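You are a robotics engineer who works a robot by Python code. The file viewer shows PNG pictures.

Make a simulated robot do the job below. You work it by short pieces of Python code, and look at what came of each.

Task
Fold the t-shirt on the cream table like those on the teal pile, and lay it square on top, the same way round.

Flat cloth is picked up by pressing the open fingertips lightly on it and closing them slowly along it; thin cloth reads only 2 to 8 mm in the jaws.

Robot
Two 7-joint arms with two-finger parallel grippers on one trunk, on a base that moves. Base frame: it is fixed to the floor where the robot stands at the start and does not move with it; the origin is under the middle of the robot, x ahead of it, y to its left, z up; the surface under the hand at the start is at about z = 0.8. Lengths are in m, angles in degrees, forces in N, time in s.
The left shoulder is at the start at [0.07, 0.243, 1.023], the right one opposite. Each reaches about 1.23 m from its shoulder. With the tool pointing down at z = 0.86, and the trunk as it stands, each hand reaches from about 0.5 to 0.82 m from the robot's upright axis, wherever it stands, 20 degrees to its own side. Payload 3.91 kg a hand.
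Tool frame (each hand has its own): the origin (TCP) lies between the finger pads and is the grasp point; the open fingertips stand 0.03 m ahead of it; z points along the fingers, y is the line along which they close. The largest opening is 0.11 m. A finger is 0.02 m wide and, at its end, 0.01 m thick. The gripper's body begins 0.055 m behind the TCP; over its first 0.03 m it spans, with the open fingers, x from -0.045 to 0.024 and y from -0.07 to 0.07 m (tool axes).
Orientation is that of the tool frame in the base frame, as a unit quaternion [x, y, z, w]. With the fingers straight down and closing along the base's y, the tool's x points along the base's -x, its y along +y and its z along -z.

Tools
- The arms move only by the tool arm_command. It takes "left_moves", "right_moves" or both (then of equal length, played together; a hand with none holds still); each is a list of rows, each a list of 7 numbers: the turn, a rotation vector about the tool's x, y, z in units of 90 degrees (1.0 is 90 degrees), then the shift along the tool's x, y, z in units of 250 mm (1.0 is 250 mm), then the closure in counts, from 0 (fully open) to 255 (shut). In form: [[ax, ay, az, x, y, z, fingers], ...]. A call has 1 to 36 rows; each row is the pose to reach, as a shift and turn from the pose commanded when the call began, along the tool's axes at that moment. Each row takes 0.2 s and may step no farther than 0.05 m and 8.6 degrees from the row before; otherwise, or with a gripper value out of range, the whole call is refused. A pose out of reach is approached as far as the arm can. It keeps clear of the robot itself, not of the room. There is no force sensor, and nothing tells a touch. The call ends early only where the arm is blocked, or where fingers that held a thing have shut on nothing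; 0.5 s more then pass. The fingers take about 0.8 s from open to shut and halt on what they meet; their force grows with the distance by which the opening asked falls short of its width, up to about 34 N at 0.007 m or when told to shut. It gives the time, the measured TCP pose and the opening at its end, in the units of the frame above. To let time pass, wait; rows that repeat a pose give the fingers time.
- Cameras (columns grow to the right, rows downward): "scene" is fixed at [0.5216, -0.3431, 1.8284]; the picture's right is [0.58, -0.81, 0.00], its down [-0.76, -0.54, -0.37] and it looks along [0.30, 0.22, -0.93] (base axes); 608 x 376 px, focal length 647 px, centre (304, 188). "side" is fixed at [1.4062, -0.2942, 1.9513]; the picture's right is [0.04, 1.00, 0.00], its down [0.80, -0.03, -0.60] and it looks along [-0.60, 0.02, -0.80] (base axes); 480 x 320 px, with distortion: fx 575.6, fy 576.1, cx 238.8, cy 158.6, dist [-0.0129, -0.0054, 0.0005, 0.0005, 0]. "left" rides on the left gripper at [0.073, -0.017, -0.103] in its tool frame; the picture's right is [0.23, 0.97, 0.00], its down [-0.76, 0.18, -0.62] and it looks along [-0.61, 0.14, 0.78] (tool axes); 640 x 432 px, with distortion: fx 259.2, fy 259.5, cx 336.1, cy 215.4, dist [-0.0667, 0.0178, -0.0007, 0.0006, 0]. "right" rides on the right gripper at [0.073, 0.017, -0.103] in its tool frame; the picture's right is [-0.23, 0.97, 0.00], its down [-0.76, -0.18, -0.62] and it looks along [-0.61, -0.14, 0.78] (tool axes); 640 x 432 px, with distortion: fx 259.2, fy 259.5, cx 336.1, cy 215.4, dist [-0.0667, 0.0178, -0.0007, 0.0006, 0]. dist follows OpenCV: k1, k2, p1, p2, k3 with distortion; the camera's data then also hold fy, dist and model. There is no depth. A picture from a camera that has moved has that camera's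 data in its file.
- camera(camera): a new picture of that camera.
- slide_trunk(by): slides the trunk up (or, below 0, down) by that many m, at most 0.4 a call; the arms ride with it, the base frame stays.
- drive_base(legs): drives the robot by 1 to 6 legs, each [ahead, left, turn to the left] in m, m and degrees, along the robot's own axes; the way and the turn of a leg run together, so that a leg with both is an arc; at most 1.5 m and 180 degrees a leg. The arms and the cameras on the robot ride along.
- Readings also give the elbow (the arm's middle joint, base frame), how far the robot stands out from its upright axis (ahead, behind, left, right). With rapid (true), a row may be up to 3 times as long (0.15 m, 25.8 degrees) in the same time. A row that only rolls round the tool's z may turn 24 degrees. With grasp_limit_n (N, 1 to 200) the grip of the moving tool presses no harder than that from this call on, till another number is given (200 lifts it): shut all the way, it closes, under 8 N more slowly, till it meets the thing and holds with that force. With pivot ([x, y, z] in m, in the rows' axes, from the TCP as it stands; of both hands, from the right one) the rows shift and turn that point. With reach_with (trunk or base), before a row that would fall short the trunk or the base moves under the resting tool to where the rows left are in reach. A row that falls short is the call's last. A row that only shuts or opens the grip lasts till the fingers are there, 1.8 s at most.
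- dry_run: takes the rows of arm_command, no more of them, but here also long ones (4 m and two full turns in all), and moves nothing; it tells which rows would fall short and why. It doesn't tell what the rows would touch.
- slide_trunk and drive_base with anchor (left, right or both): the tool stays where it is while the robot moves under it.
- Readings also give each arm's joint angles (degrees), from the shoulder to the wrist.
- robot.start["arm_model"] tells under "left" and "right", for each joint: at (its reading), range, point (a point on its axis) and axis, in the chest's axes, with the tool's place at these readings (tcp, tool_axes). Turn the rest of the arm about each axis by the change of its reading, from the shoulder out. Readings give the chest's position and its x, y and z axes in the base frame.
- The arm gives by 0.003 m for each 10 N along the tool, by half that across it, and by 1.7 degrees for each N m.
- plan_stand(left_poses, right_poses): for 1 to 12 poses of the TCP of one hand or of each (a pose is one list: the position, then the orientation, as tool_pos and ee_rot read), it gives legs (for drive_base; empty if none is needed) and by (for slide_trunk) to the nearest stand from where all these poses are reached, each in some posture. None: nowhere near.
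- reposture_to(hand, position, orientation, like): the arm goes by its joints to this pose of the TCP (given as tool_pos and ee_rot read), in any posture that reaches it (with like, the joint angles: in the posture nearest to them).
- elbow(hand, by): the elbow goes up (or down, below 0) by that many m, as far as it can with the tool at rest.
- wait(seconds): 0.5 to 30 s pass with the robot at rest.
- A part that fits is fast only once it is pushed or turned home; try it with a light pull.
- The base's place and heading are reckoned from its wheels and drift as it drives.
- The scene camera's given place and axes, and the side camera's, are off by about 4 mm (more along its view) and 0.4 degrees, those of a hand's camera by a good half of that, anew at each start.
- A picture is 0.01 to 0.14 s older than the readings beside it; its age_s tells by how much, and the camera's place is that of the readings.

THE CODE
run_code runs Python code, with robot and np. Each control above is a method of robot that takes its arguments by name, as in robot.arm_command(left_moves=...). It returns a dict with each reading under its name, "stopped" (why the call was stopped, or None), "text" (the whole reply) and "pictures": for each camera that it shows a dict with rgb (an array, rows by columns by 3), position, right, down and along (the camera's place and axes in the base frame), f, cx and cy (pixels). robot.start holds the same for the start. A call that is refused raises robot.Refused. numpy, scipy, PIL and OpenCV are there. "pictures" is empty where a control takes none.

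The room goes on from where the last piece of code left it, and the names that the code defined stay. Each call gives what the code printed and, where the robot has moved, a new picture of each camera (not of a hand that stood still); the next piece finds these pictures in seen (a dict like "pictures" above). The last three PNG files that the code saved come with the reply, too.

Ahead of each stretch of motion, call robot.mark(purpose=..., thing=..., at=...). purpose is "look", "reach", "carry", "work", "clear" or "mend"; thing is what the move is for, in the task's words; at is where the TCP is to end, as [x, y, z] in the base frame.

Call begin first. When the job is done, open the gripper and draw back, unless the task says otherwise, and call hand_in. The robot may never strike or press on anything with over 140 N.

Request:
begin()

```text
The code runs in /workdir/runs/start0.
time_s: 0.0
left_tool_pos: [0.8361, 0.0417, 1.1461]
left_ee_rot: [0.0, 1.0, 0.001, 0.0]
left_finger_gap: 0.11
left_joint angles: [119.5, 24.3, -100.2, 80.3, -64.4, 96.6, -124.9]
left_elbow: [0.515, 0.432, 1.267]
right_tool_pos: [0.5904, -0.6098, 1.1747]
right_ee_rot: [-0.001, 1.0, 0.001, 0.001]
right_finger_gap: 0.11
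right_joint angles: [164.2, 74.4, -137.7, 101.6, -69.0, 110.8, -156.8]
right_elbow: [0.143, -0.757, 1.179]
trunk travel left (down, up): [-0.468, 0.472]
robot x, y, heading: [0.0035, -0.0006, -0.2]
stands out: [0.9, 0.27, 0.52, 0.85]
chest position: [0.0086, -0.0036, 1.0223]
chest axes: [[1.0, 0.0001, -0.0084], [-0.0001, 1.0, 0.0035], [0.0084, -0.0035, 1.0]]
at 0 s; pictures: scene, right, left, side
```

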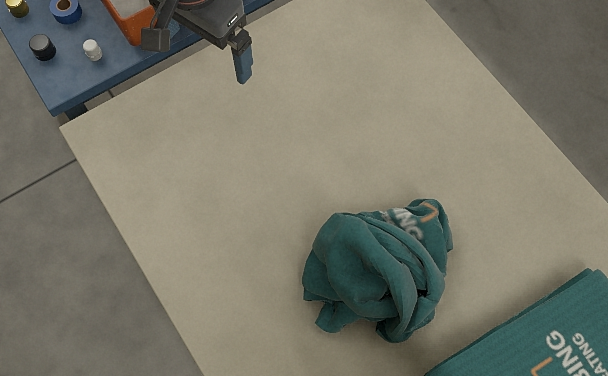

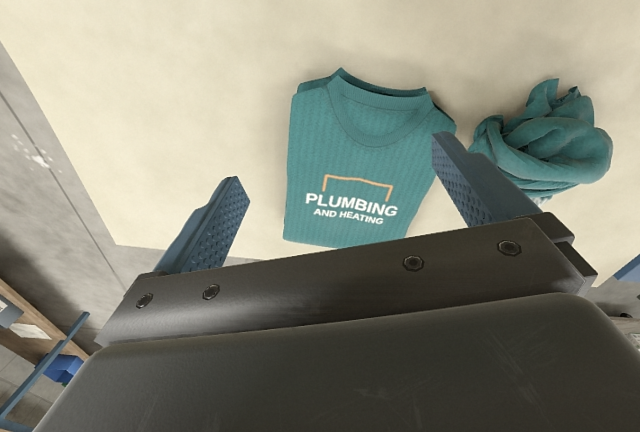

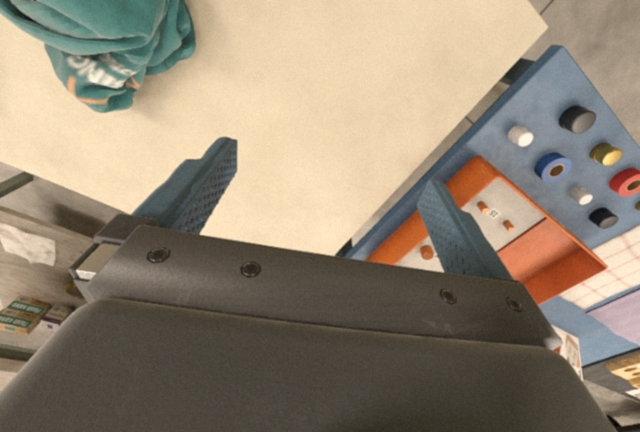

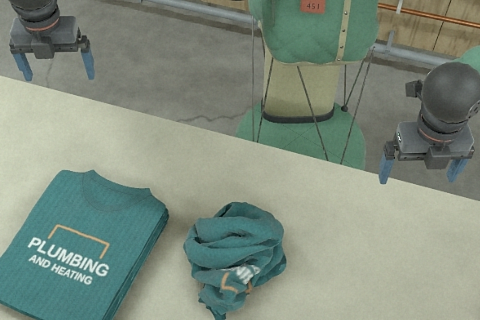

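```python
import numpy as np, cv2, json
from PIL import Image
S=robot.start
print(S.keys())
for k,v in S['pictures'].items():
    print(k,{a:b for a,b in v.items() if a!='rgb'})
print(S['arm_model'])
def sv(p,name,s=2,crop=None):
    im=p['rgb'] if isinstance(p,dict) else p
    if crop: im=im[crop[1]:crop[3],crop[0]:crop[2]]
    im=cv2.resize(np.ascontiguousarray(im),None,fx=s,fy=s,interpolation=cv2.INTER_CUBIC)
    Image.fromarray(im).save(name)
sv(S['pictures']['scene'],'a.png',2.5);sv(S['pictures']['side'],'b.png',3);sv(S['pictures']['right'],'c.png',2.5)
```

```text
dict_keys(['stopped', 'text', 'time_s', 'left_tool_pos', 'left_ee_rot', 'left_finger_gap', 'left_joint angles', 'left_elbow', 'right_tool_pos', 'right_ee_rot', 'right_finger_gap', 'right_joint angles', 'right_elbow', 'trunk travel left (down, up)', 'robot x, y, heading', 'stands out', 'chest position', 'chest axes', 'pictures', 'arm_model'])
scene {'position': array([ 0.5216, -0.3431,  1.8284]), 'right': array([ 0.58  , -0.8146,  0.    ]), 'down': array([-0.7554, -0.5378, -0.3743]), 'along': array([ 0.3049,  0.2171, -0.9273]), 'f': 647.3, 'cx': 304.0, 'cy': 188.0, 'age_s': 0.021}
right {'position': array([ 0.5168, -0.5937,  1.2773]), 'right': array([0.225 , 0.9743, 0.0021]), 'down': array([ 0.7606, -0.1769,  0.6246]), 'along': array([ 0.609 , -0.1389, -0.7809]), 'f': 259.2, 'cx': 336.1, 'cy': 215.4, 'fy': 259.5, 'dist': array([-0.0667,  0.0178, -0.0007,  0.0006,  0.    ]), 'model': 'radial', 'age_s': 0.032}
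left {'position': array([0.7627, 0.0253, 1.2488]), 'right': array([-2.276e-01,  9.738e-01,  9.000e-04]), 'down': array([0.7611, 0.1773, 0.624 ]), 'along': array([ 0.6074,  0.1427, -0.7815]), 'f': 259.2, 'cx': 336.1, 'cy': 215.4, 'fy': 259.5, 'dist': array([-0.0667,  0.0178, -0.0007,  0.0006,  0.    ]), 'model': 'radial', 'age_s': 0.037}
side {'position': array([ 1.4062, -0.2942,  1.9513]), 'right': array([0.0392, 0.9992, 0.    ]), 'down': array([ 0.7985, -0.0313, -0.6012]), 'along': array([-0.6007,  0.0235, -0.7991]), 'f': 575.6, 'cx': 238.8, 'cy': 158.6, 'fy': 576.1, 'dist': array([-0.0129, -0.0054,  0.0005,  0.0005,  0.    ]), 'model': 'radial', 'age_s': 0.037}
{'left': {'at': [119.49, 24.32, -100.21, 80.28, -64.36, 96.55, -124.87], 'range': [[-66.0, 170.0], [-23.0, 147.0], [-147.0, 147.0], [2.0, 144.0], [-164.0, 164.0], [-115.0, 115.0], [-172.0, 172.0]], 'point': [[0.0614, 0.1595, 0.0007], [0.0614, 0.2461, 0.0004], [0.1895, 0.3132, 0.074], [0.5047, 0.4364, 0.2477], [0.6213, 0.3271, 0.2845], [0.8136, 0.0507, 0.3279], [0.8145, 0.0504, 0.2729]], 'axis': [[0.0, -1.0, 0.0035], [-0.4996, 0.0031, 0.8663], [-0.7894, -0.4134, -0.4538], [0.4285, 0.1584, -0.8896], [-0.5665, 0.814, -0.1279], [0.82, 0.5723, 0.0104], [-0.0165, 0.0055, 0.9998]], 'slides': [False, False, False, False, False, False, False], 'tcp': [0.8168, 0.0497, 0.1379], 'tool_axes': [[-0.9999, -0.0006, -0.0165], [-0.0005, 1.0, -0.0055], [0.0165, -0.0055, -0.9998]]}, 'right': {'at': [164.23, 74.4, -137.66, 101.56, -69.04, 110.79, -156.83], 'range': [[-66.0, 170.0], [-23.0, 147.0], [-147.0, 147.0], [2.0, 144.0], [-164.0, 164.0], [-115.0, 115.0], [-172.0, 172.0]], 'point': [[0.0614, -0.1523, 0.0018], [0.0614, -0.2389, 0.0021], [0.0729, -0.395, 0.0447], [0.1326, -0.7525, 0.1602], [0.2778, -0.7268, 0.2318], [0.567, -0.6006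, 0.357], [0.568, -0.6008, 0.302]], 'axis': [[0.0, -1.0, 0.0035], [0.9646, -0.001, -0.2637], [0.0709, -0.9623, 0.2628], [-0.4619, 0.2018, 0.8637], [0.852, 0.3718, 0.3687], [-0.3956, 0.9183, -0.0119], [0.0182, -0.0051, -0.9998]], 'slides': [False, False, False, False, False, False, False], 'tcp': [0.5705, -0.6015, 0.167], 'tool_axes': [[-0.9998, -0.0025, -0.0182], [-0.0025, 1.0, -0.0051], [0.0182, -0.0051, -0.9998]]}}
at 0 s; pictures: a.png, b.png, c.png
```

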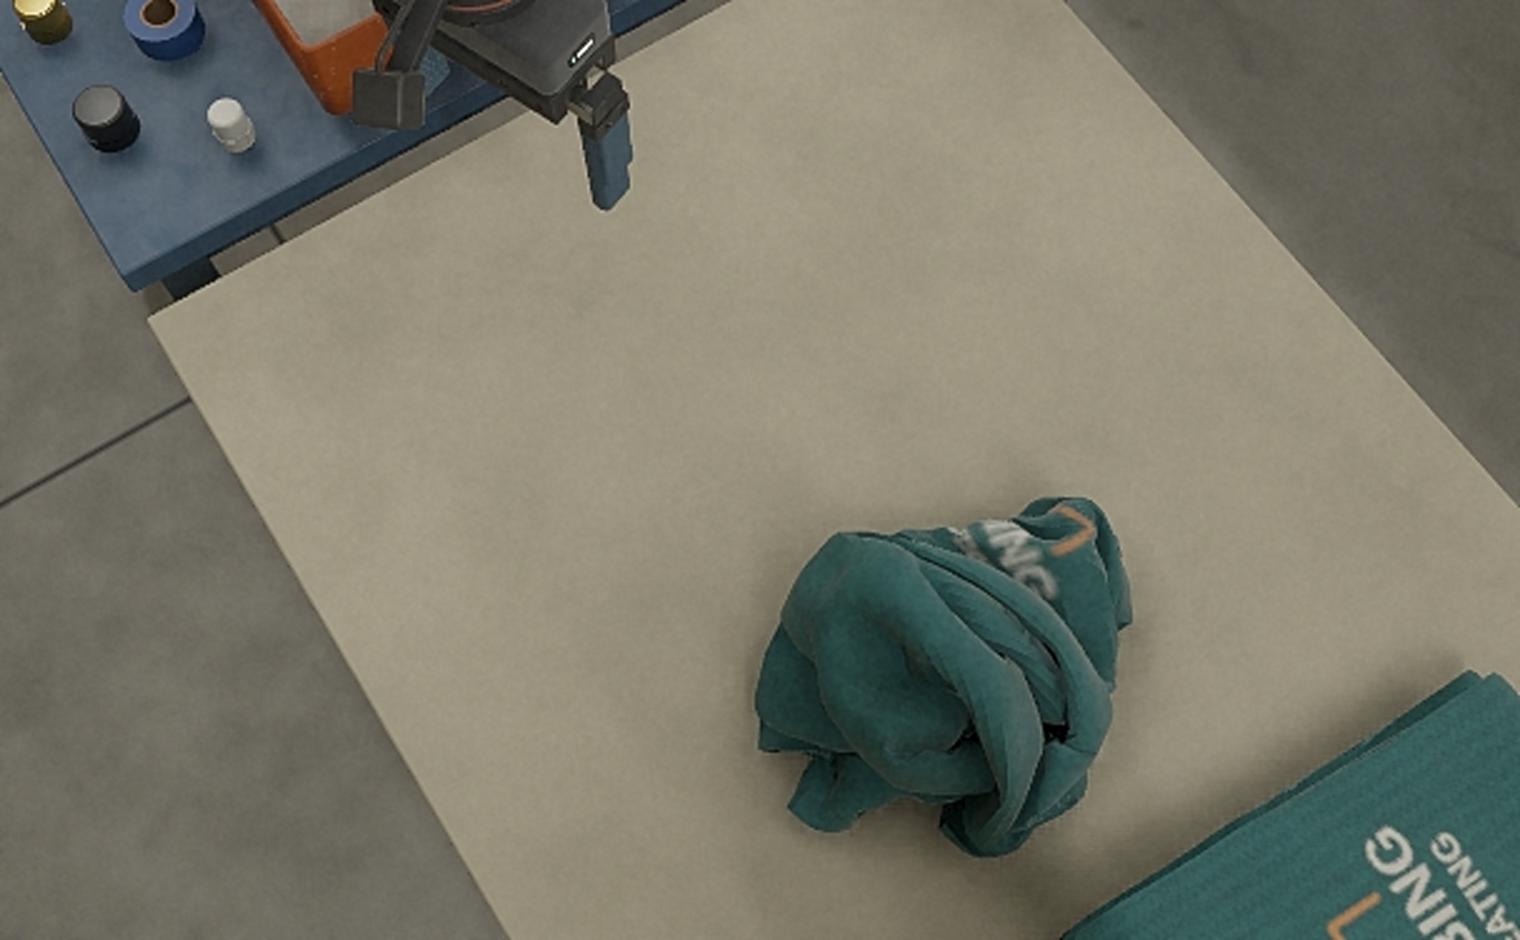

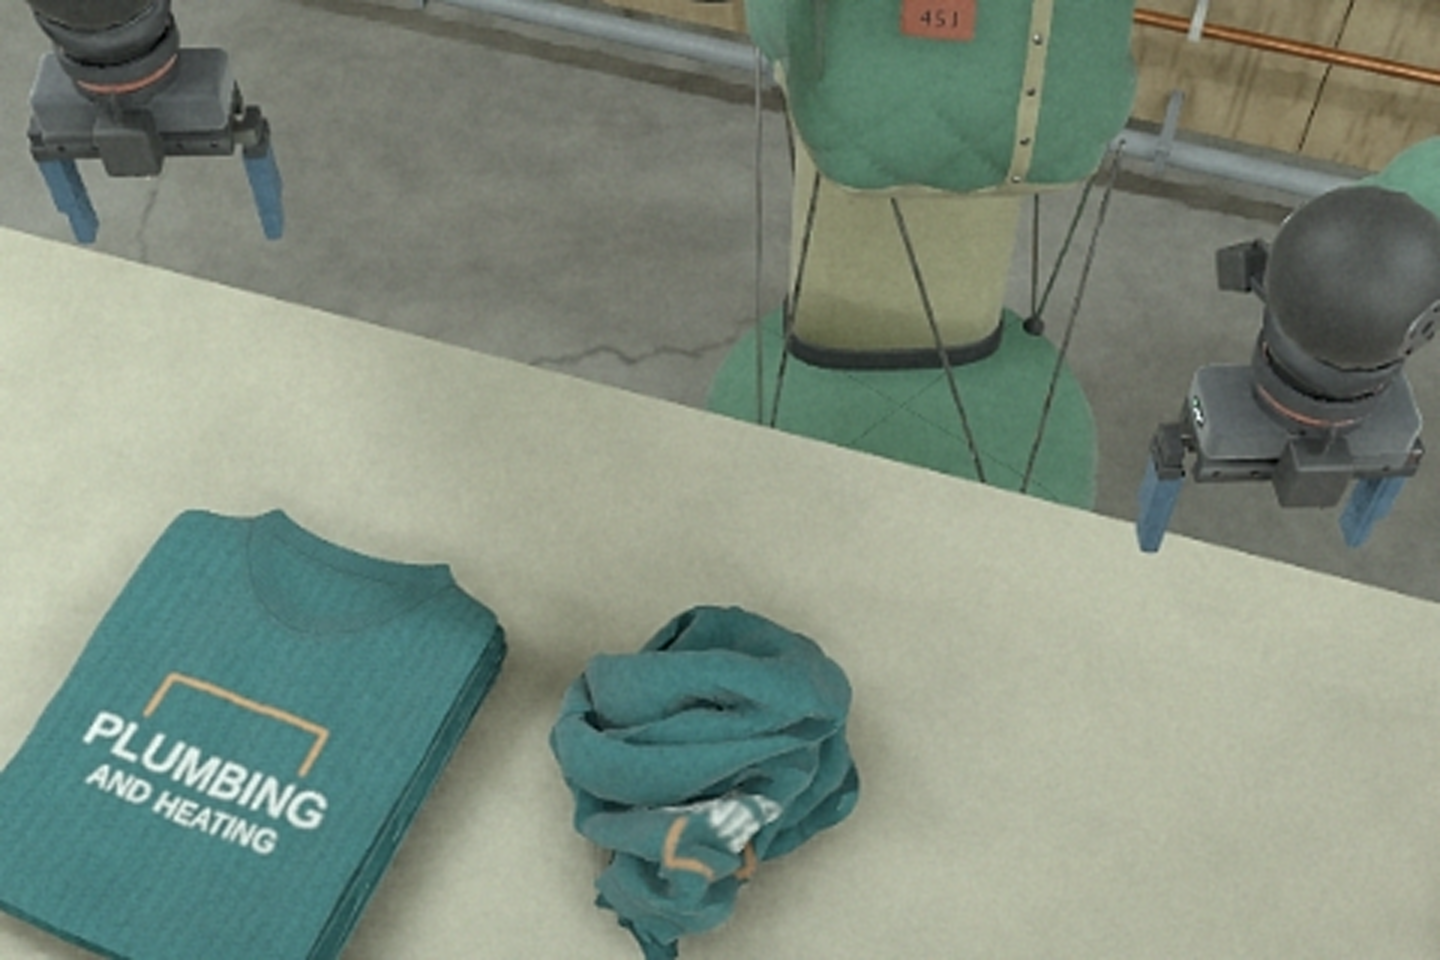

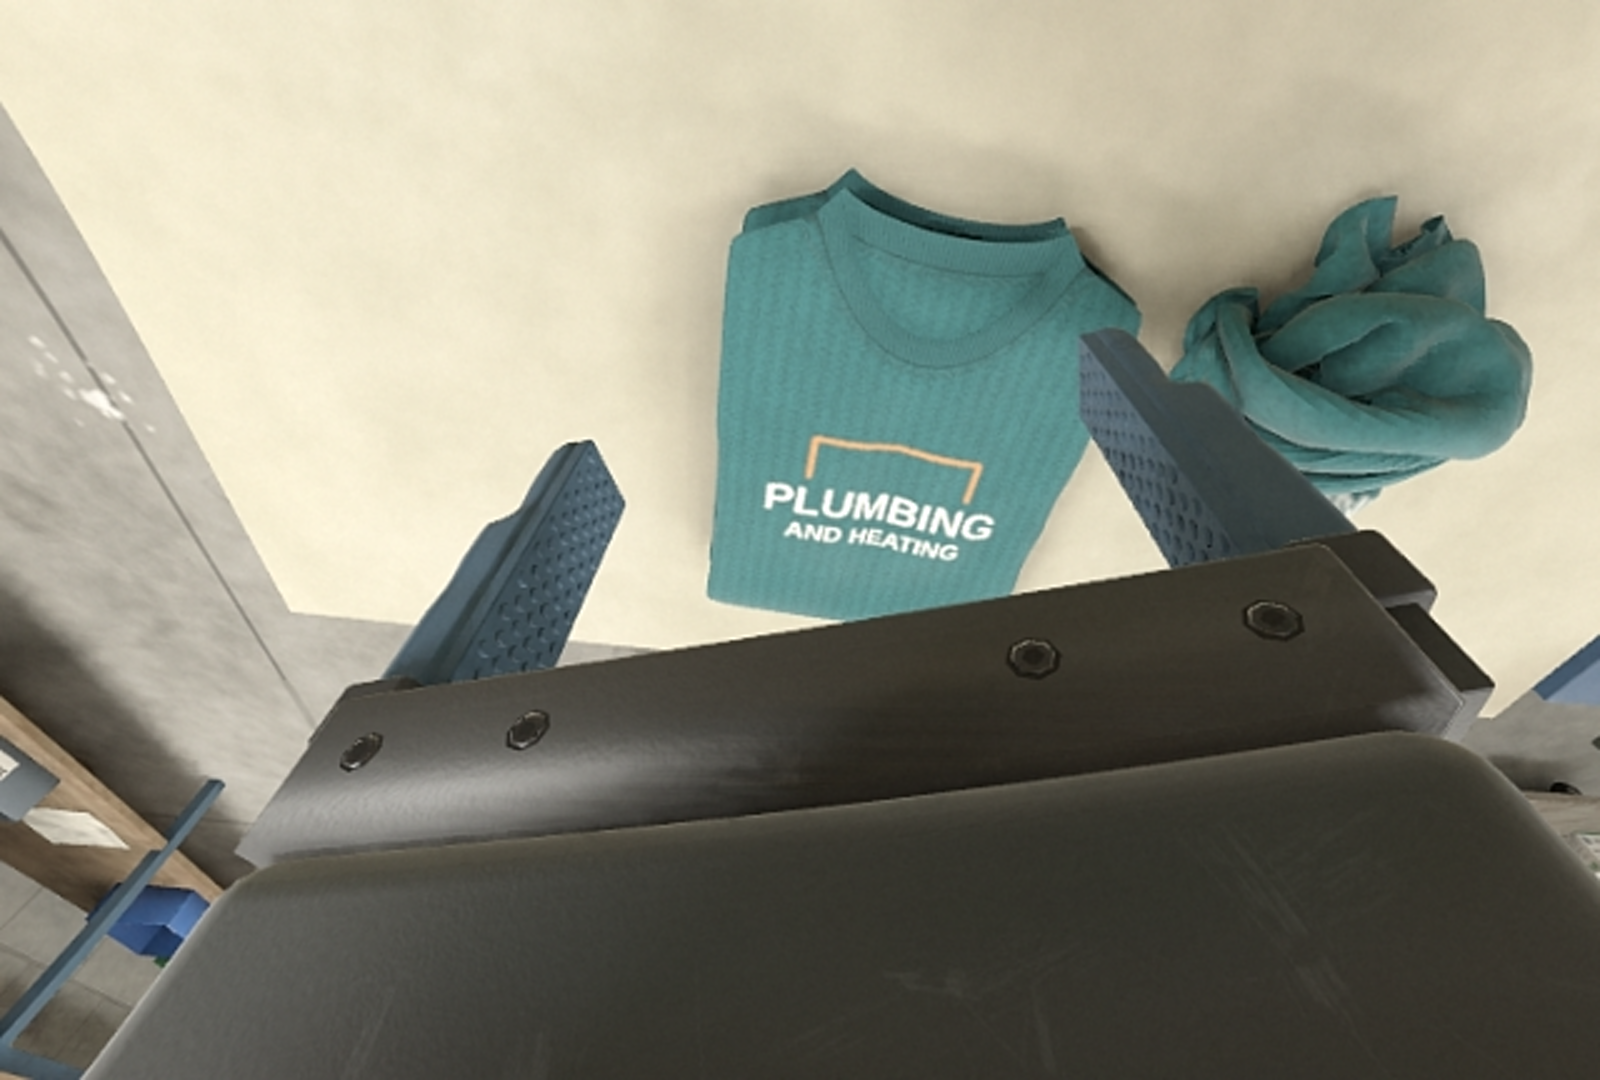

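```python
from scipy.spatial.transform import Rotation as Rot, Slerp
def Kd(p):
    K=np.array([[p['f'],0,p['cx']],[0,p.get('fy',p['f']),p['cy']],[0,0,1.]])
    d=np.array(p.get('dist',np.zeros(5)),float)
    return K,d
def Rm(p): return np.array([p['right'],p['down'],p['along']],float)
def ray(p,u,v):
    K,d=Kd(p)
    n=cv2.undistortPoints(np.array([[[u,v]]],float),K,d)[0,0]
    r=Rm(p).T@np.array([n[0],n[1],1]); return np.array(p['position'],float),r/np.linalg.norm(r)
def hit(p,u,v,z=0.8):
    o,r=ray(p,u,v); return o+r*(z-o[2])/r[2]
def proj(p,P):
    P=np.atleast_2d(np.array(P,float)); K,d=Kd(p)
    c=(P-np.array(p['position']))@Rm(p).T
    x=c[:,0]/c[:,2];y=c[:,1]/c[:,2];r2=x*x+y*y
    k=1+d[0]*r2+d[1]*r2*r2+d[4]*r2**3
    xd=x*k+2*d[2]*x*y+d[3]*(r2+2*x*x); yd=y*k+d[2]*(r2+2*y*y)+2*d[3]*x*y
    uv=np.stack([K[0,0]*xd+K[0,2],K[1,1]*yd+K[1,2]],1)
    uv[(c[:,2]<0.02)|(r2>4)]=-1e4
    return uv
def tri(*obs):
    A=np.zeros((3,3));b=np.zeros(3);L=[]
    for p,u,v in obs:
        o,r=ray(p,u,v);M=np.eye(3)-np.outer(r,r);A+=M;b+=M@o;L.append((o,M))
    X=np.linalg.solve(A,b)
    return X.round(4),[round(float(np.linalg.norm(M@(X-o))),4) for o,M in L]
def ortho(p,z=0.8,xr=(0.2,1.4),yr=(-1.2,0.6),res=0.0015,grid=0.1):
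    # up = +x, left = +y
    xs=np.arange(xr[1],xr[0],-res);ys=np.arange(yr[1],yr[0],-res)
    Y,X=np.meshgrid(ys,xs)
    uv=proj(p,np.stack([X.ravel(),Y.ravel(),np.full(X.size,z)],1)).reshape(*X.shape,2).astype(np.float32)
    im=cv2.remap(np.ascontiguousarray(p['rgb']),uv[...,0],uv[...,1],cv2.INTER_CUBIC)
    if grid:
        ov=im.copy()
        for x in np.arange(np.ceil(xr[0]/grid)*grid,xr[1],grid):
            r=int(round((xr[1]-x)/res));cv2.line(ov,(0,r),(im.shape[1],r),(255,255,0),1)
        for y in np.arange(np.ceil(yr[0]/grid)*grid,yr[1],grid):
            c=int(round((yr[1]-y)/res));cv2.line(ov,(c,0),(c,im.shape[0]),(255,255,0),1)
        im=cv2.addWeighted(ov,0.3,im,0.7,0)
        for x in np.arange(np.ceil(xr[0]/grid)*grid,xr[1],grid):
            r=int(round((xr[1]-x)/res));cv2.putText(im,'%.2f'%x,(2,r-2),0,0.45,(255,0,0),1)
        for y in np.arange(np.ceil(yr[0]/grid)*grid,yr[1],grid):
            c=int(round((yr[1]-y)/res));cv2.putText(im,'%.2f'%y,(c+2,12),0,0.45,(255,0,0),1)
    return im
P0=S['pictures']
for k,n in (('scene','a'),('right','b'),('side','c')):
    Image.fromarray(ortho(P0[k])).save(n+'.png')
print('table corner',tri((P0['scene'],148/2.5,319/2.5),(P0['left'],548,27)))
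print('pile orange corner',tri((P0['side'],173/3,676/3),(P0['right'],816/2.5,438/2.5)),tri((P0['side'],326/3,730/3),(P0['right'],980/2.5,466/2.5)))
print('orange end',tri((P0['side'],303/3,775/3),(P0['right'],966/2.5,502/2.5),(P0['scene'],1379/2.5,896/2.5)))
```

```text
table corner (array([0.7014, 0.3215, 0.8035]), [0.0032, 0.0032])
pile orange corner (array([ 0.7493, -0.6658,  0.8547]), [0.0009, 0.0009]) (array([ 0.7996, -0.549 ,  0.8574]), [0.0007, 0.0007])
orange end (array([ 0.8329, -0.5642,  0.855 ]), [0.0013, 0.0018, 0.0029])
at 0 s; pictures: a.png, b.png, c.png
```

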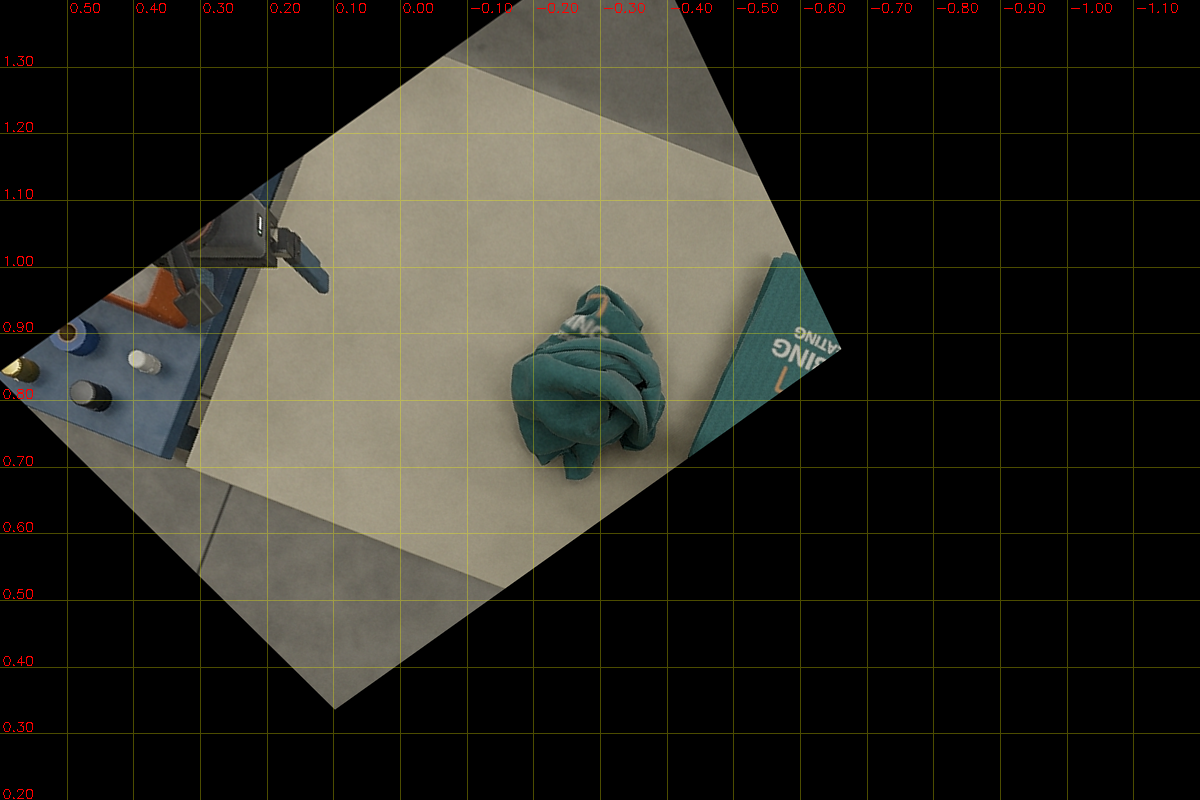

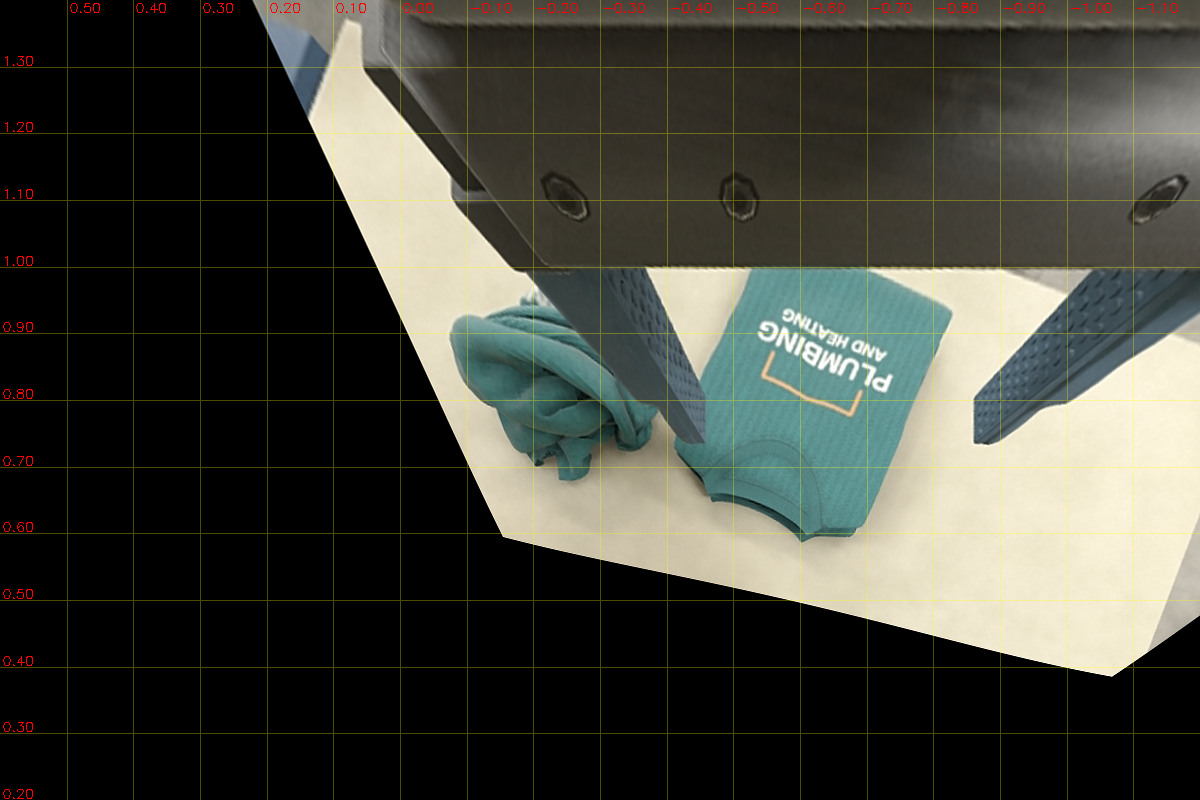

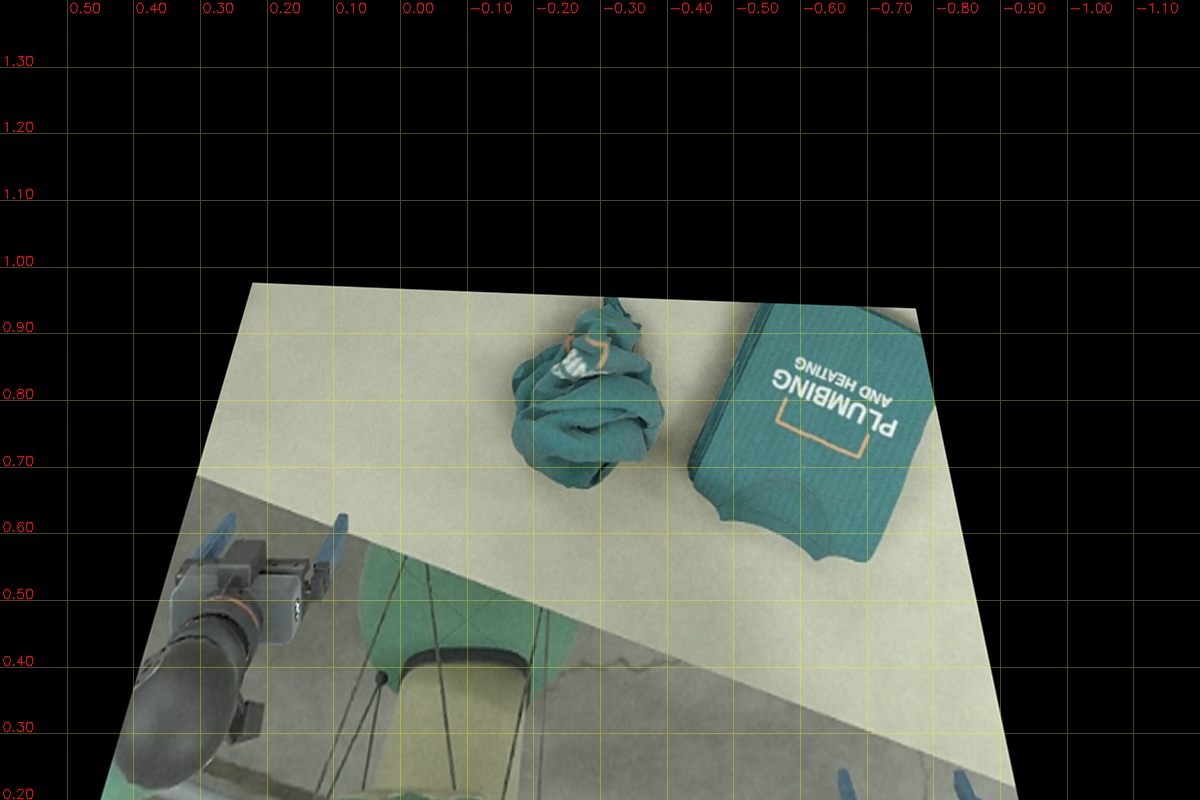

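```python
a=hit(P0['scene'],148/2.5,319/2.5);b=hit(P0['scene'],510/2.5,939/2.5)
c=hit(P0['side'],0,226/3);d=hit(P0['side'],479,603/3)
print(a,b,c,d,np.degrees(np.arctan2(*(a-b)[:2])),np.degrees(np.arctan2(*(d-c)[:2])))
TH=np.radians(-21.0)
RT=Rot.from_euler('z',TH).as_matrix()
def B(p): return np.array(p,float)@RT.T
def T(p): return np.array(p,float)@RT
def tc(p):
    q=dict(p)
    for k in('position','right','down','along'): q[k]=T(p[k])
    return q
def TP(ps): return {k:tc(v) for k,v in ps.items()}
Q0=TP(P0)
print(T(a),T(b),T(c),T(d),Q0['scene']['position'],Q0['side']['position'])
ims=[ortho(Q0[k],z=0.855,xr=(0.7,1.2),yr=(-0.5,-0.1),res=0.0008,grid=0.05) for k in('side','right','scene')]
Image.fromarray(np.hstack(ims)).save('a.png')
def crop(p,box,size):
    im=p['rgb'][box[1]:box[3],box[0]:box[2]]
    return cv2.resize(np.ascontiguousarray(im),size,interpolation=cv2.INTER_LANCZOS4)
def gam(im,g=0.7): return (255*(im/255.)**g).astype(np.uint8)
Image.fromarray(np.hstack([gam(crop(P0['scene'],(290,185,470,355),(810,765))),gam(crop(P0['side'],(170,190,300,320),(765,765)),0.9)])).save('b.png')
Image.fromarray(np.hstack([gam(crop(P0['right'],(460,65,620,225),(760,760)),0.9),gam(crop(P0['left'],(0,0,210,160),(997,760)),0.9)])).save('c.png')
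```

```text
[0.70142411 0.31995518 0.8       ] [ 0.51799345 -0.15735182  0.8       ] [ 0.22089319 -0.92164535  0.8       ] [0.68884338 0.30495997 0.8       ] 21.021932819183622 20.881863502459353
[0.54017414 0.55007181 0.8       ] [0.5399784  0.03873167 0.8       ] [ 0.53650971 -0.78126901  0.8       ] [0.53380282 0.53156405 0.8       ] [ 0.60991159 -0.13338672  1.8284    ] [1.41823265 0.22927765 1.9513    ]
at 0 s; pictures: a.png, b.png, c.png
```

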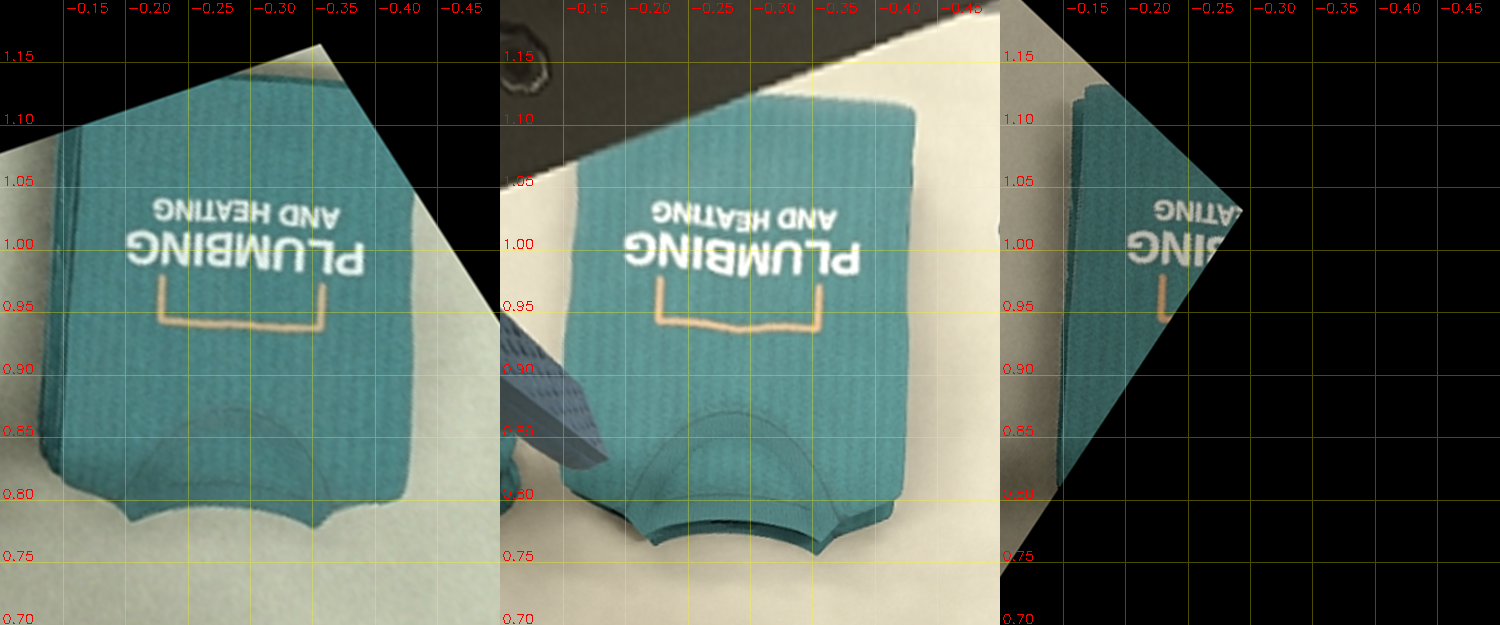

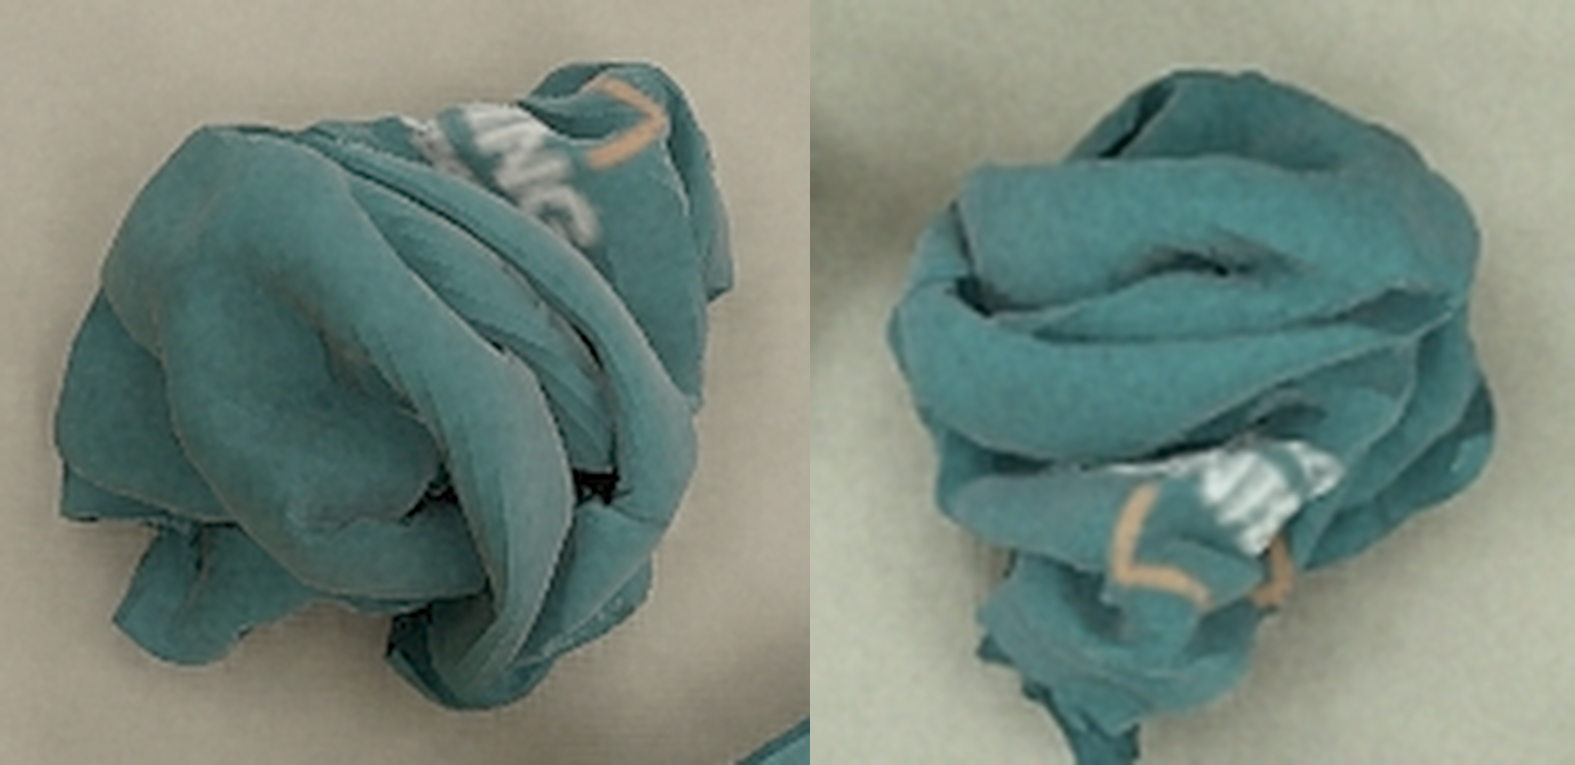

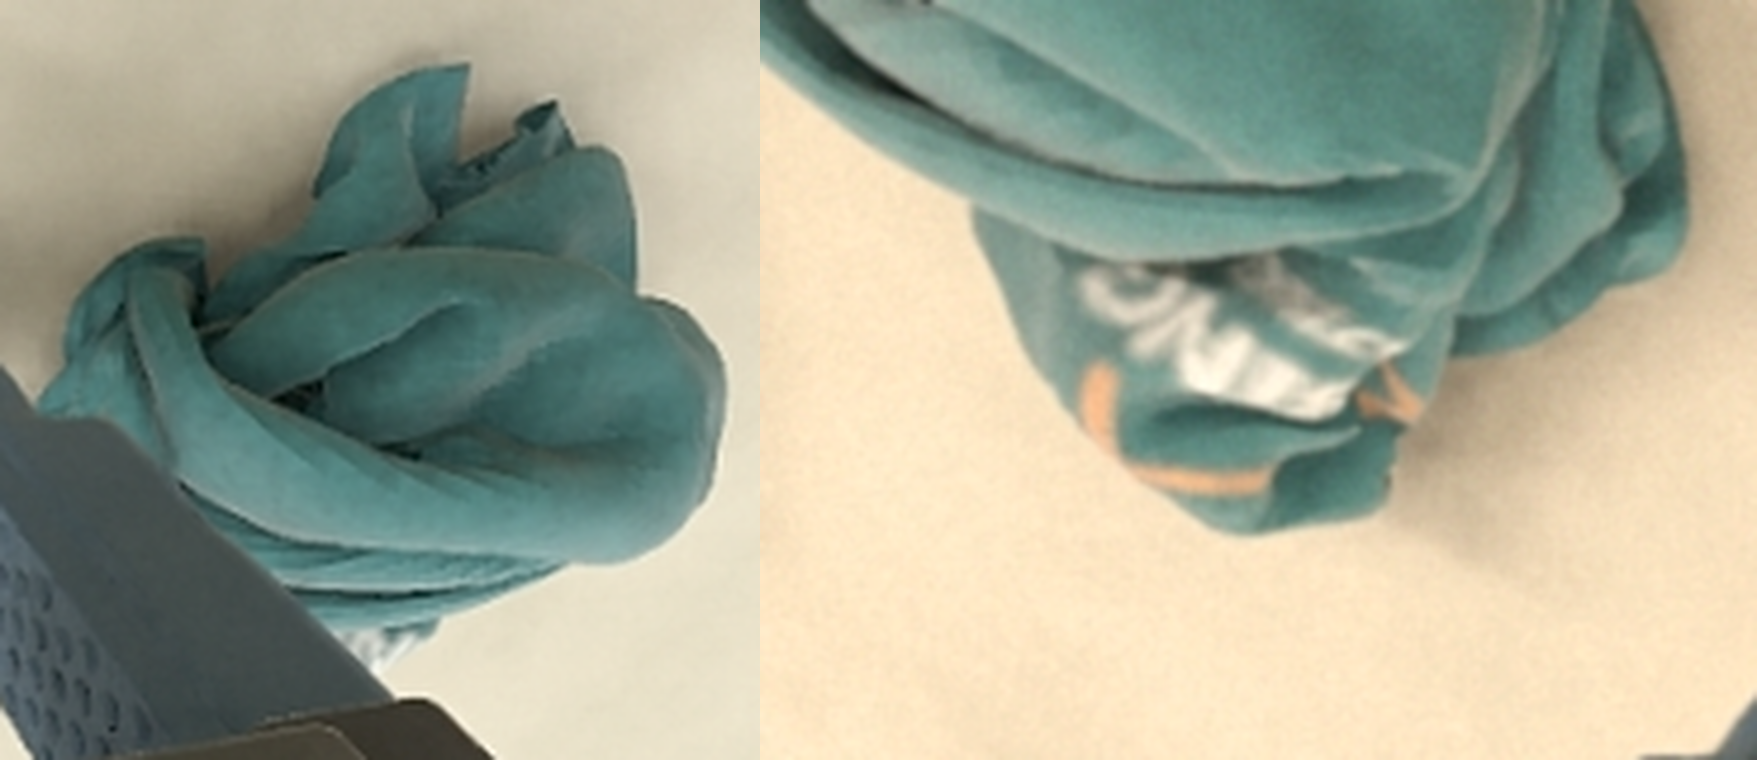

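```python
from scipy.optimize import least_squares
from scipy.interpolate import PchipInterpolator
RTr=Rot.from_matrix(RT)
R0=Rot.from_quat([0,1,0,0])
def ori(yaw=0,fwd=0,side=0):
    # table frame; yaw about the tool's axis, then fingers leaned ahead (fwd) and to the left (side)
    return Rot.from_rotvec(np.radians([side,-fwd,0]))*Rot.from_euler('z',yaw,degrees=True)*R0
AM=S['arm_model']
def fk(h,q,full=False):
    m=AM[h];R=np.eye(3);t=np.zeros(3);pts=[]
    for i in range(7):
        a=np.array(m['axis'][i]);p=np.array(m['point'][i])
        pts.append(R@p+t)
        Ri=Rot.from_rotvec(a/np.linalg.norm(a)*np.radians(q[i]-m['at'][i])).as_matrix()
        t=R@(p-Ri@p)+t;R=R@Ri
    if full: return pts
    return R@np.array(m['tcp'])+t,R@np.array(m['tool_axes']).T
def ik(h,p,R,chest,q0=None):
    m=AM[h];rg=np.array(m['range']);q0=np.array(m['at'] if q0 is None else q0,float)
    pc=np.array(p)-np.array(chest);Rt=R.as_matrix()
    def f(q):
        P,Rr=fk(h,q)
        return np.r_[(P-pc)*100,Rot.from_matrix(Rr@Rt.T).as_rotvec()*30,(q-q0)*0.0005]
    r=least_squares(f,np.clip(q0,rg[:,0]+2.1,rg[:,1]-2.1),bounds=(rg[:,0]+2,rg[:,1]-2),max_nfev=60)
    return r.x.round(0),round(float(np.linalg.norm(r.fun[:6])),2)
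ch=[0.2,0.15,1.27]
for u in(0.58,0.8,1.0,1.2):
  for v in (0.45,0.05,-0.2):
    print(u,v,ik('left',[u,v,0.83],ori(90),ch,[80,24,-100,80,-64,90,-35]),ik('left',[u,v,1.55],ori(90,45),ch,[120,24,-100,80,-64,90,-35]))
print(robot.dry_run(left_moves=[[0,0,0,-0.6,0,1.0,0]])['text'])
```

```text
0.58 0.45 (array([  52.,   73.,  -91.,  142., -126.,   77.,  -17.]), 0.17) (array([146.,  70., -80., 136., -71., 102., -21.]), 0.0)
0.58 0.05 (array([  67.,   17., -104.,  127., -120.,   88.,   23.]), 0.0) (array([149.,  19., -84., 122., -73.,  92.,  13.]), 0.0)
0.58 -0.2 (array([  69.,  -10., -104.,  101., -111.,   84.,   24.]), 0.0) (array([153.,  -7., -88.,  96., -72.,  88.,  13.]), 0.0)
0.8 0.45 (array([  77.,   60., -105.,  119., -109.,   71.,  -28.]), 0.0) (array([137.,  62., -92., 121., -89.,  90., -31.]), 0.0)
0.8 0.05 (array([  77.,   19., -104.,  106., -107.,   77.,    1.]), 0.0) (array([139.,  20., -94., 108., -87.,  86.,  -3.]), 0.0)
0.8 -0.2 (array([  75.,   -8., -102.,   81., -103.,   78.,    1.]), 0.0) (array([141.,  -7., -96.,  83., -83.,  84.,  -1.]), 0.0)
1.0 0.45 (array([  82.,   46., -106.,   91.,  -96.,   69.,  -43.]), 0.0) (array([ 131.,   51., -100.,   99.,  -94.,   78.,  -41.]), 0.0)
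1.0 0.05 (array([  82.,   12., -107.,   78.,  -94.,   71.,  -22.]), 0.0) (array([ 132.,   15., -101.,   86.,  -92.,   78.,  -18.]), 0.0)
1.0 -0.2 (array([  78.,  -15., -105.,   48.,  -90.,   74.,  -25.]), 0.0) (array([ 131.,  -12., -103.,   58.,  -86.,   78.,  -20.]), 0.0)
1.2 0.45 (array([  81.,   27., -106.,   50.,  -83.,   70.,  -66.]), 0.0) (array([ 125.,   35., -105.,   68.,  -90.,   68.,  -56.]), 0.0)
1.2 0.05 (array([  79.,   -8., -109.,   25.,  -79.,   73.,  -56.]), 0.0) (array([ 124.,    3., -108.,   52.,  -87.,   70.,  -40.]), 0.0)
1.2 -0.2 (array([  74.,  -21.,  -90.,   20., -101.,   70.,  -47.]), 8.87) (array([ 116.,  -21.,  -90.,   25., -104.,   73.,  -43.]), 4.49)
every row is in reach
at 0 s; pictures: scene, side
```

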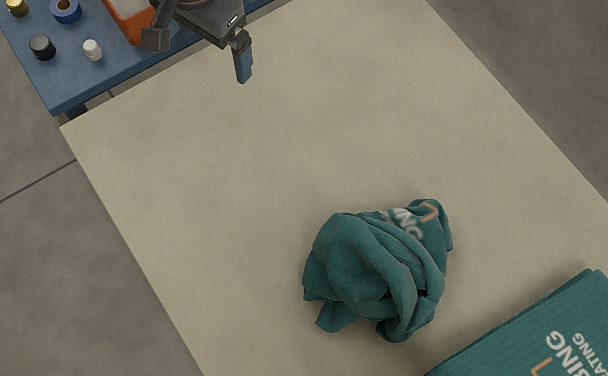

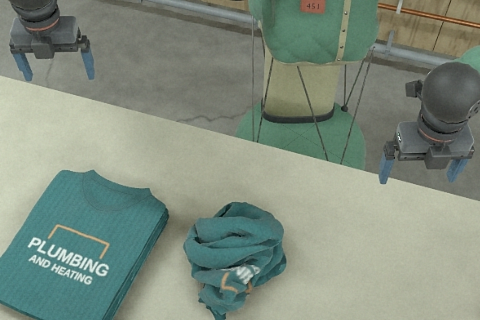

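```python
robot.mark(purpose='reach',thing='t-shirt on the cream table',at=B([1.0,0.19,1.35]).round(3).tolist())
r=robot.drive_base(legs=[[0.192,0.118,-20.8]]);print(r['text'])
r=robot.slide_trunk(by=0.2);print(r['text'])
last=r
```

```text
time_s: 2.7
left_tool_pos: [1.0052, -0.1597, 1.1452]
left_ee_rot: [0.172, 0.985, 0.001, -0.001]
left_finger_gap: 0.11
left_joint angles: [119.4, 24.3, -100.2, 80.2, -64.4, 96.6, -124.9]
left_elbow: [0.835, 0.316, 1.267]
right_tool_pos: [0.5526, -0.6891, 1.1743]
right_ee_rot: [0.171, 0.985, 0.001, 0.0]
right_finger_gap: 0.11
right_joint angles: [164.2, 74.4, -137.7, 101.5, -69.0, 110.8, -156.8]
right_elbow: [0.081, -0.675, 1.179]
trunk travel left (down, up): [-0.468, 0.472]
robot x, y, heading: [0.2038, 0.0842, -20.2]
stands out: [0.9, 0.27, 0.52, 0.85]
chest position: [0.211, 0.0787, 1.0223]
chest axes: [[0.9406, -0.3395, -0.0087], [0.3395, 0.9406, 0.0033], [0.0071, -0.0061, 1.0]]
time_s: 5.7
left_tool_pos: [1.0047, -0.1603, 1.3446]
left_ee_rot: [0.172, 0.985, 0.002, -0.001]
left_finger_gap: 0.11
left_joint angles: [119.5, 24.4, -100.2, 80.6, -64.4, 96.6, -124.7]
left_elbow: [0.835, 0.317, 1.467]
right_tool_pos: [0.5524, -0.6901, 1.3737]
right_ee_rot: [0.171, 0.985, 0.002, 0.0]
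right_finger_gap: 0.11
right_joint angles: [164.4, 74.5, -137.8, 101.7, -69.0, 110.9, -156.8]
right_elbow: [0.08, -0.675, 1.378]
trunk travel left (down, up): [-0.668, 0.272]
robot x, y, heading: [0.2037, 0.0842, -20.2]
stands out: [0.9, 0.27, 0.52, 0.85]
chest position: [0.2121, 0.0772, 1.2221]
chest axes: [[0.9406, -0.3394, -0.0087], [0.3394, 0.9406, 0.0036], [0.0069, -0.0063, 1.0]]
at 6 s; pictures: scene, right, left, side
```

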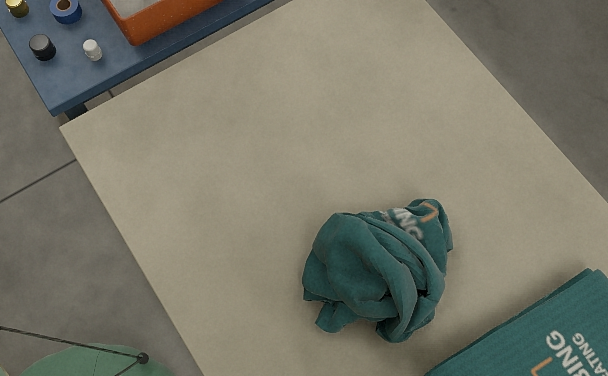

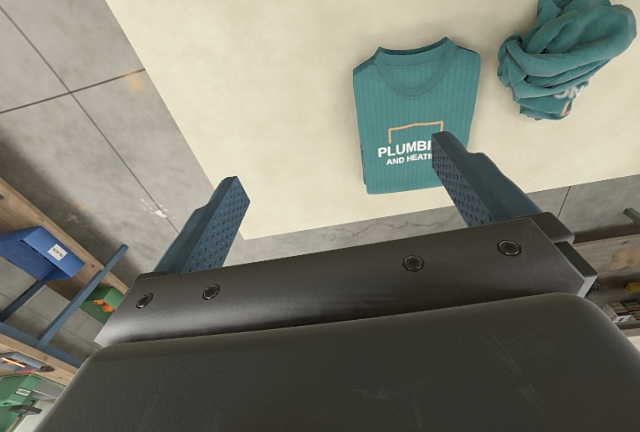

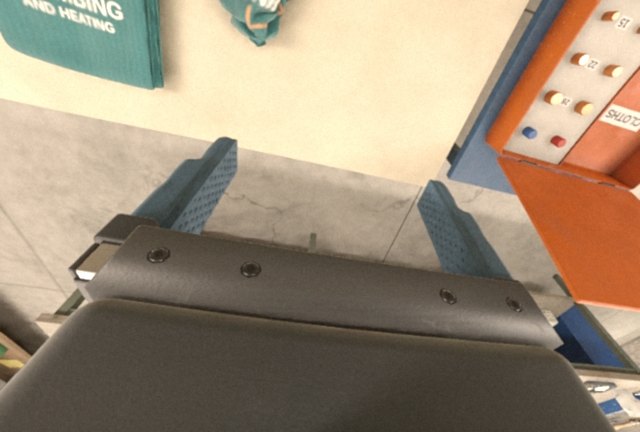

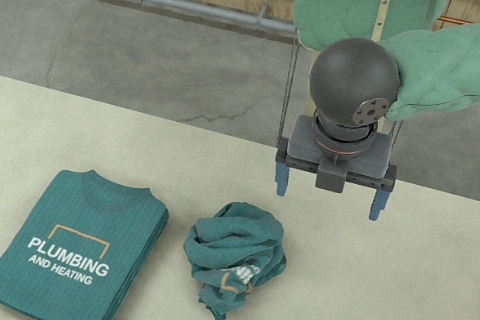

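```python
Q1=TP(seen)
print(T(last['left_tool_pos']),T(last['right_tool_pos']),T(last['chest position']))
ims=[ortho(Q1[k],z=0.855,xr=(0.7,1.2),yr=(-0.5,-0.1),res=0.0008,grid=0.05) for k in('side','right','left')]
Image.fromarray(np.hstack(ims)).save('a.png')
ims=[ortho(Q1[k],z=0.80,xr=(0.6,1.35),yr=(-0.3,0.7),res=0.0013,grid=0.1) for k in('left','right')]
Image.fromarray(np.hstack(ims)).save('b.png')
def tips(r,h):
    p=T(r[h+'_tool_pos']);R=RTr.inv()*Rot.from_quat(r[h+'_ee_rot']);g=r[h+'_finger_gap']/2+0.005
    return np.array([p+R.apply([0,s*g,0.03]) for s in(-1,1)])
print(proj(Q1['side'],tips(last,'left')),proj(Q0['side'],tips(S,'left')),proj(Q0['side'],tips(S,'right')),proj(Q0['scene'],tips(S,'left')))
Image.fromarray(np.hstack([crop(Q1['side'],(260,160,400,240),(840,480)),crop(Q1['left'],(210,0,310,60),(800,480))])).save('c.png')
```

```text
[0.99541464 0.21039934 1.3446    ] [ 0.76301955 -0.4463014   1.3737    ] [0.1703464  0.14808225 1.2221    ]
[[284.73396331 191.48638687]
 [374.78262288 214.71830635]] [[382.23058939 180.33194002]
 [449.38088569 178.07562669]] [[31.1686744  79.77170215]
 [92.50453604 77.78009872]] [[239.64839194  74.02484707]
 [167.40731369  28.42809861]]
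at 6 s; pictures: a.png, b.png, c.png
```

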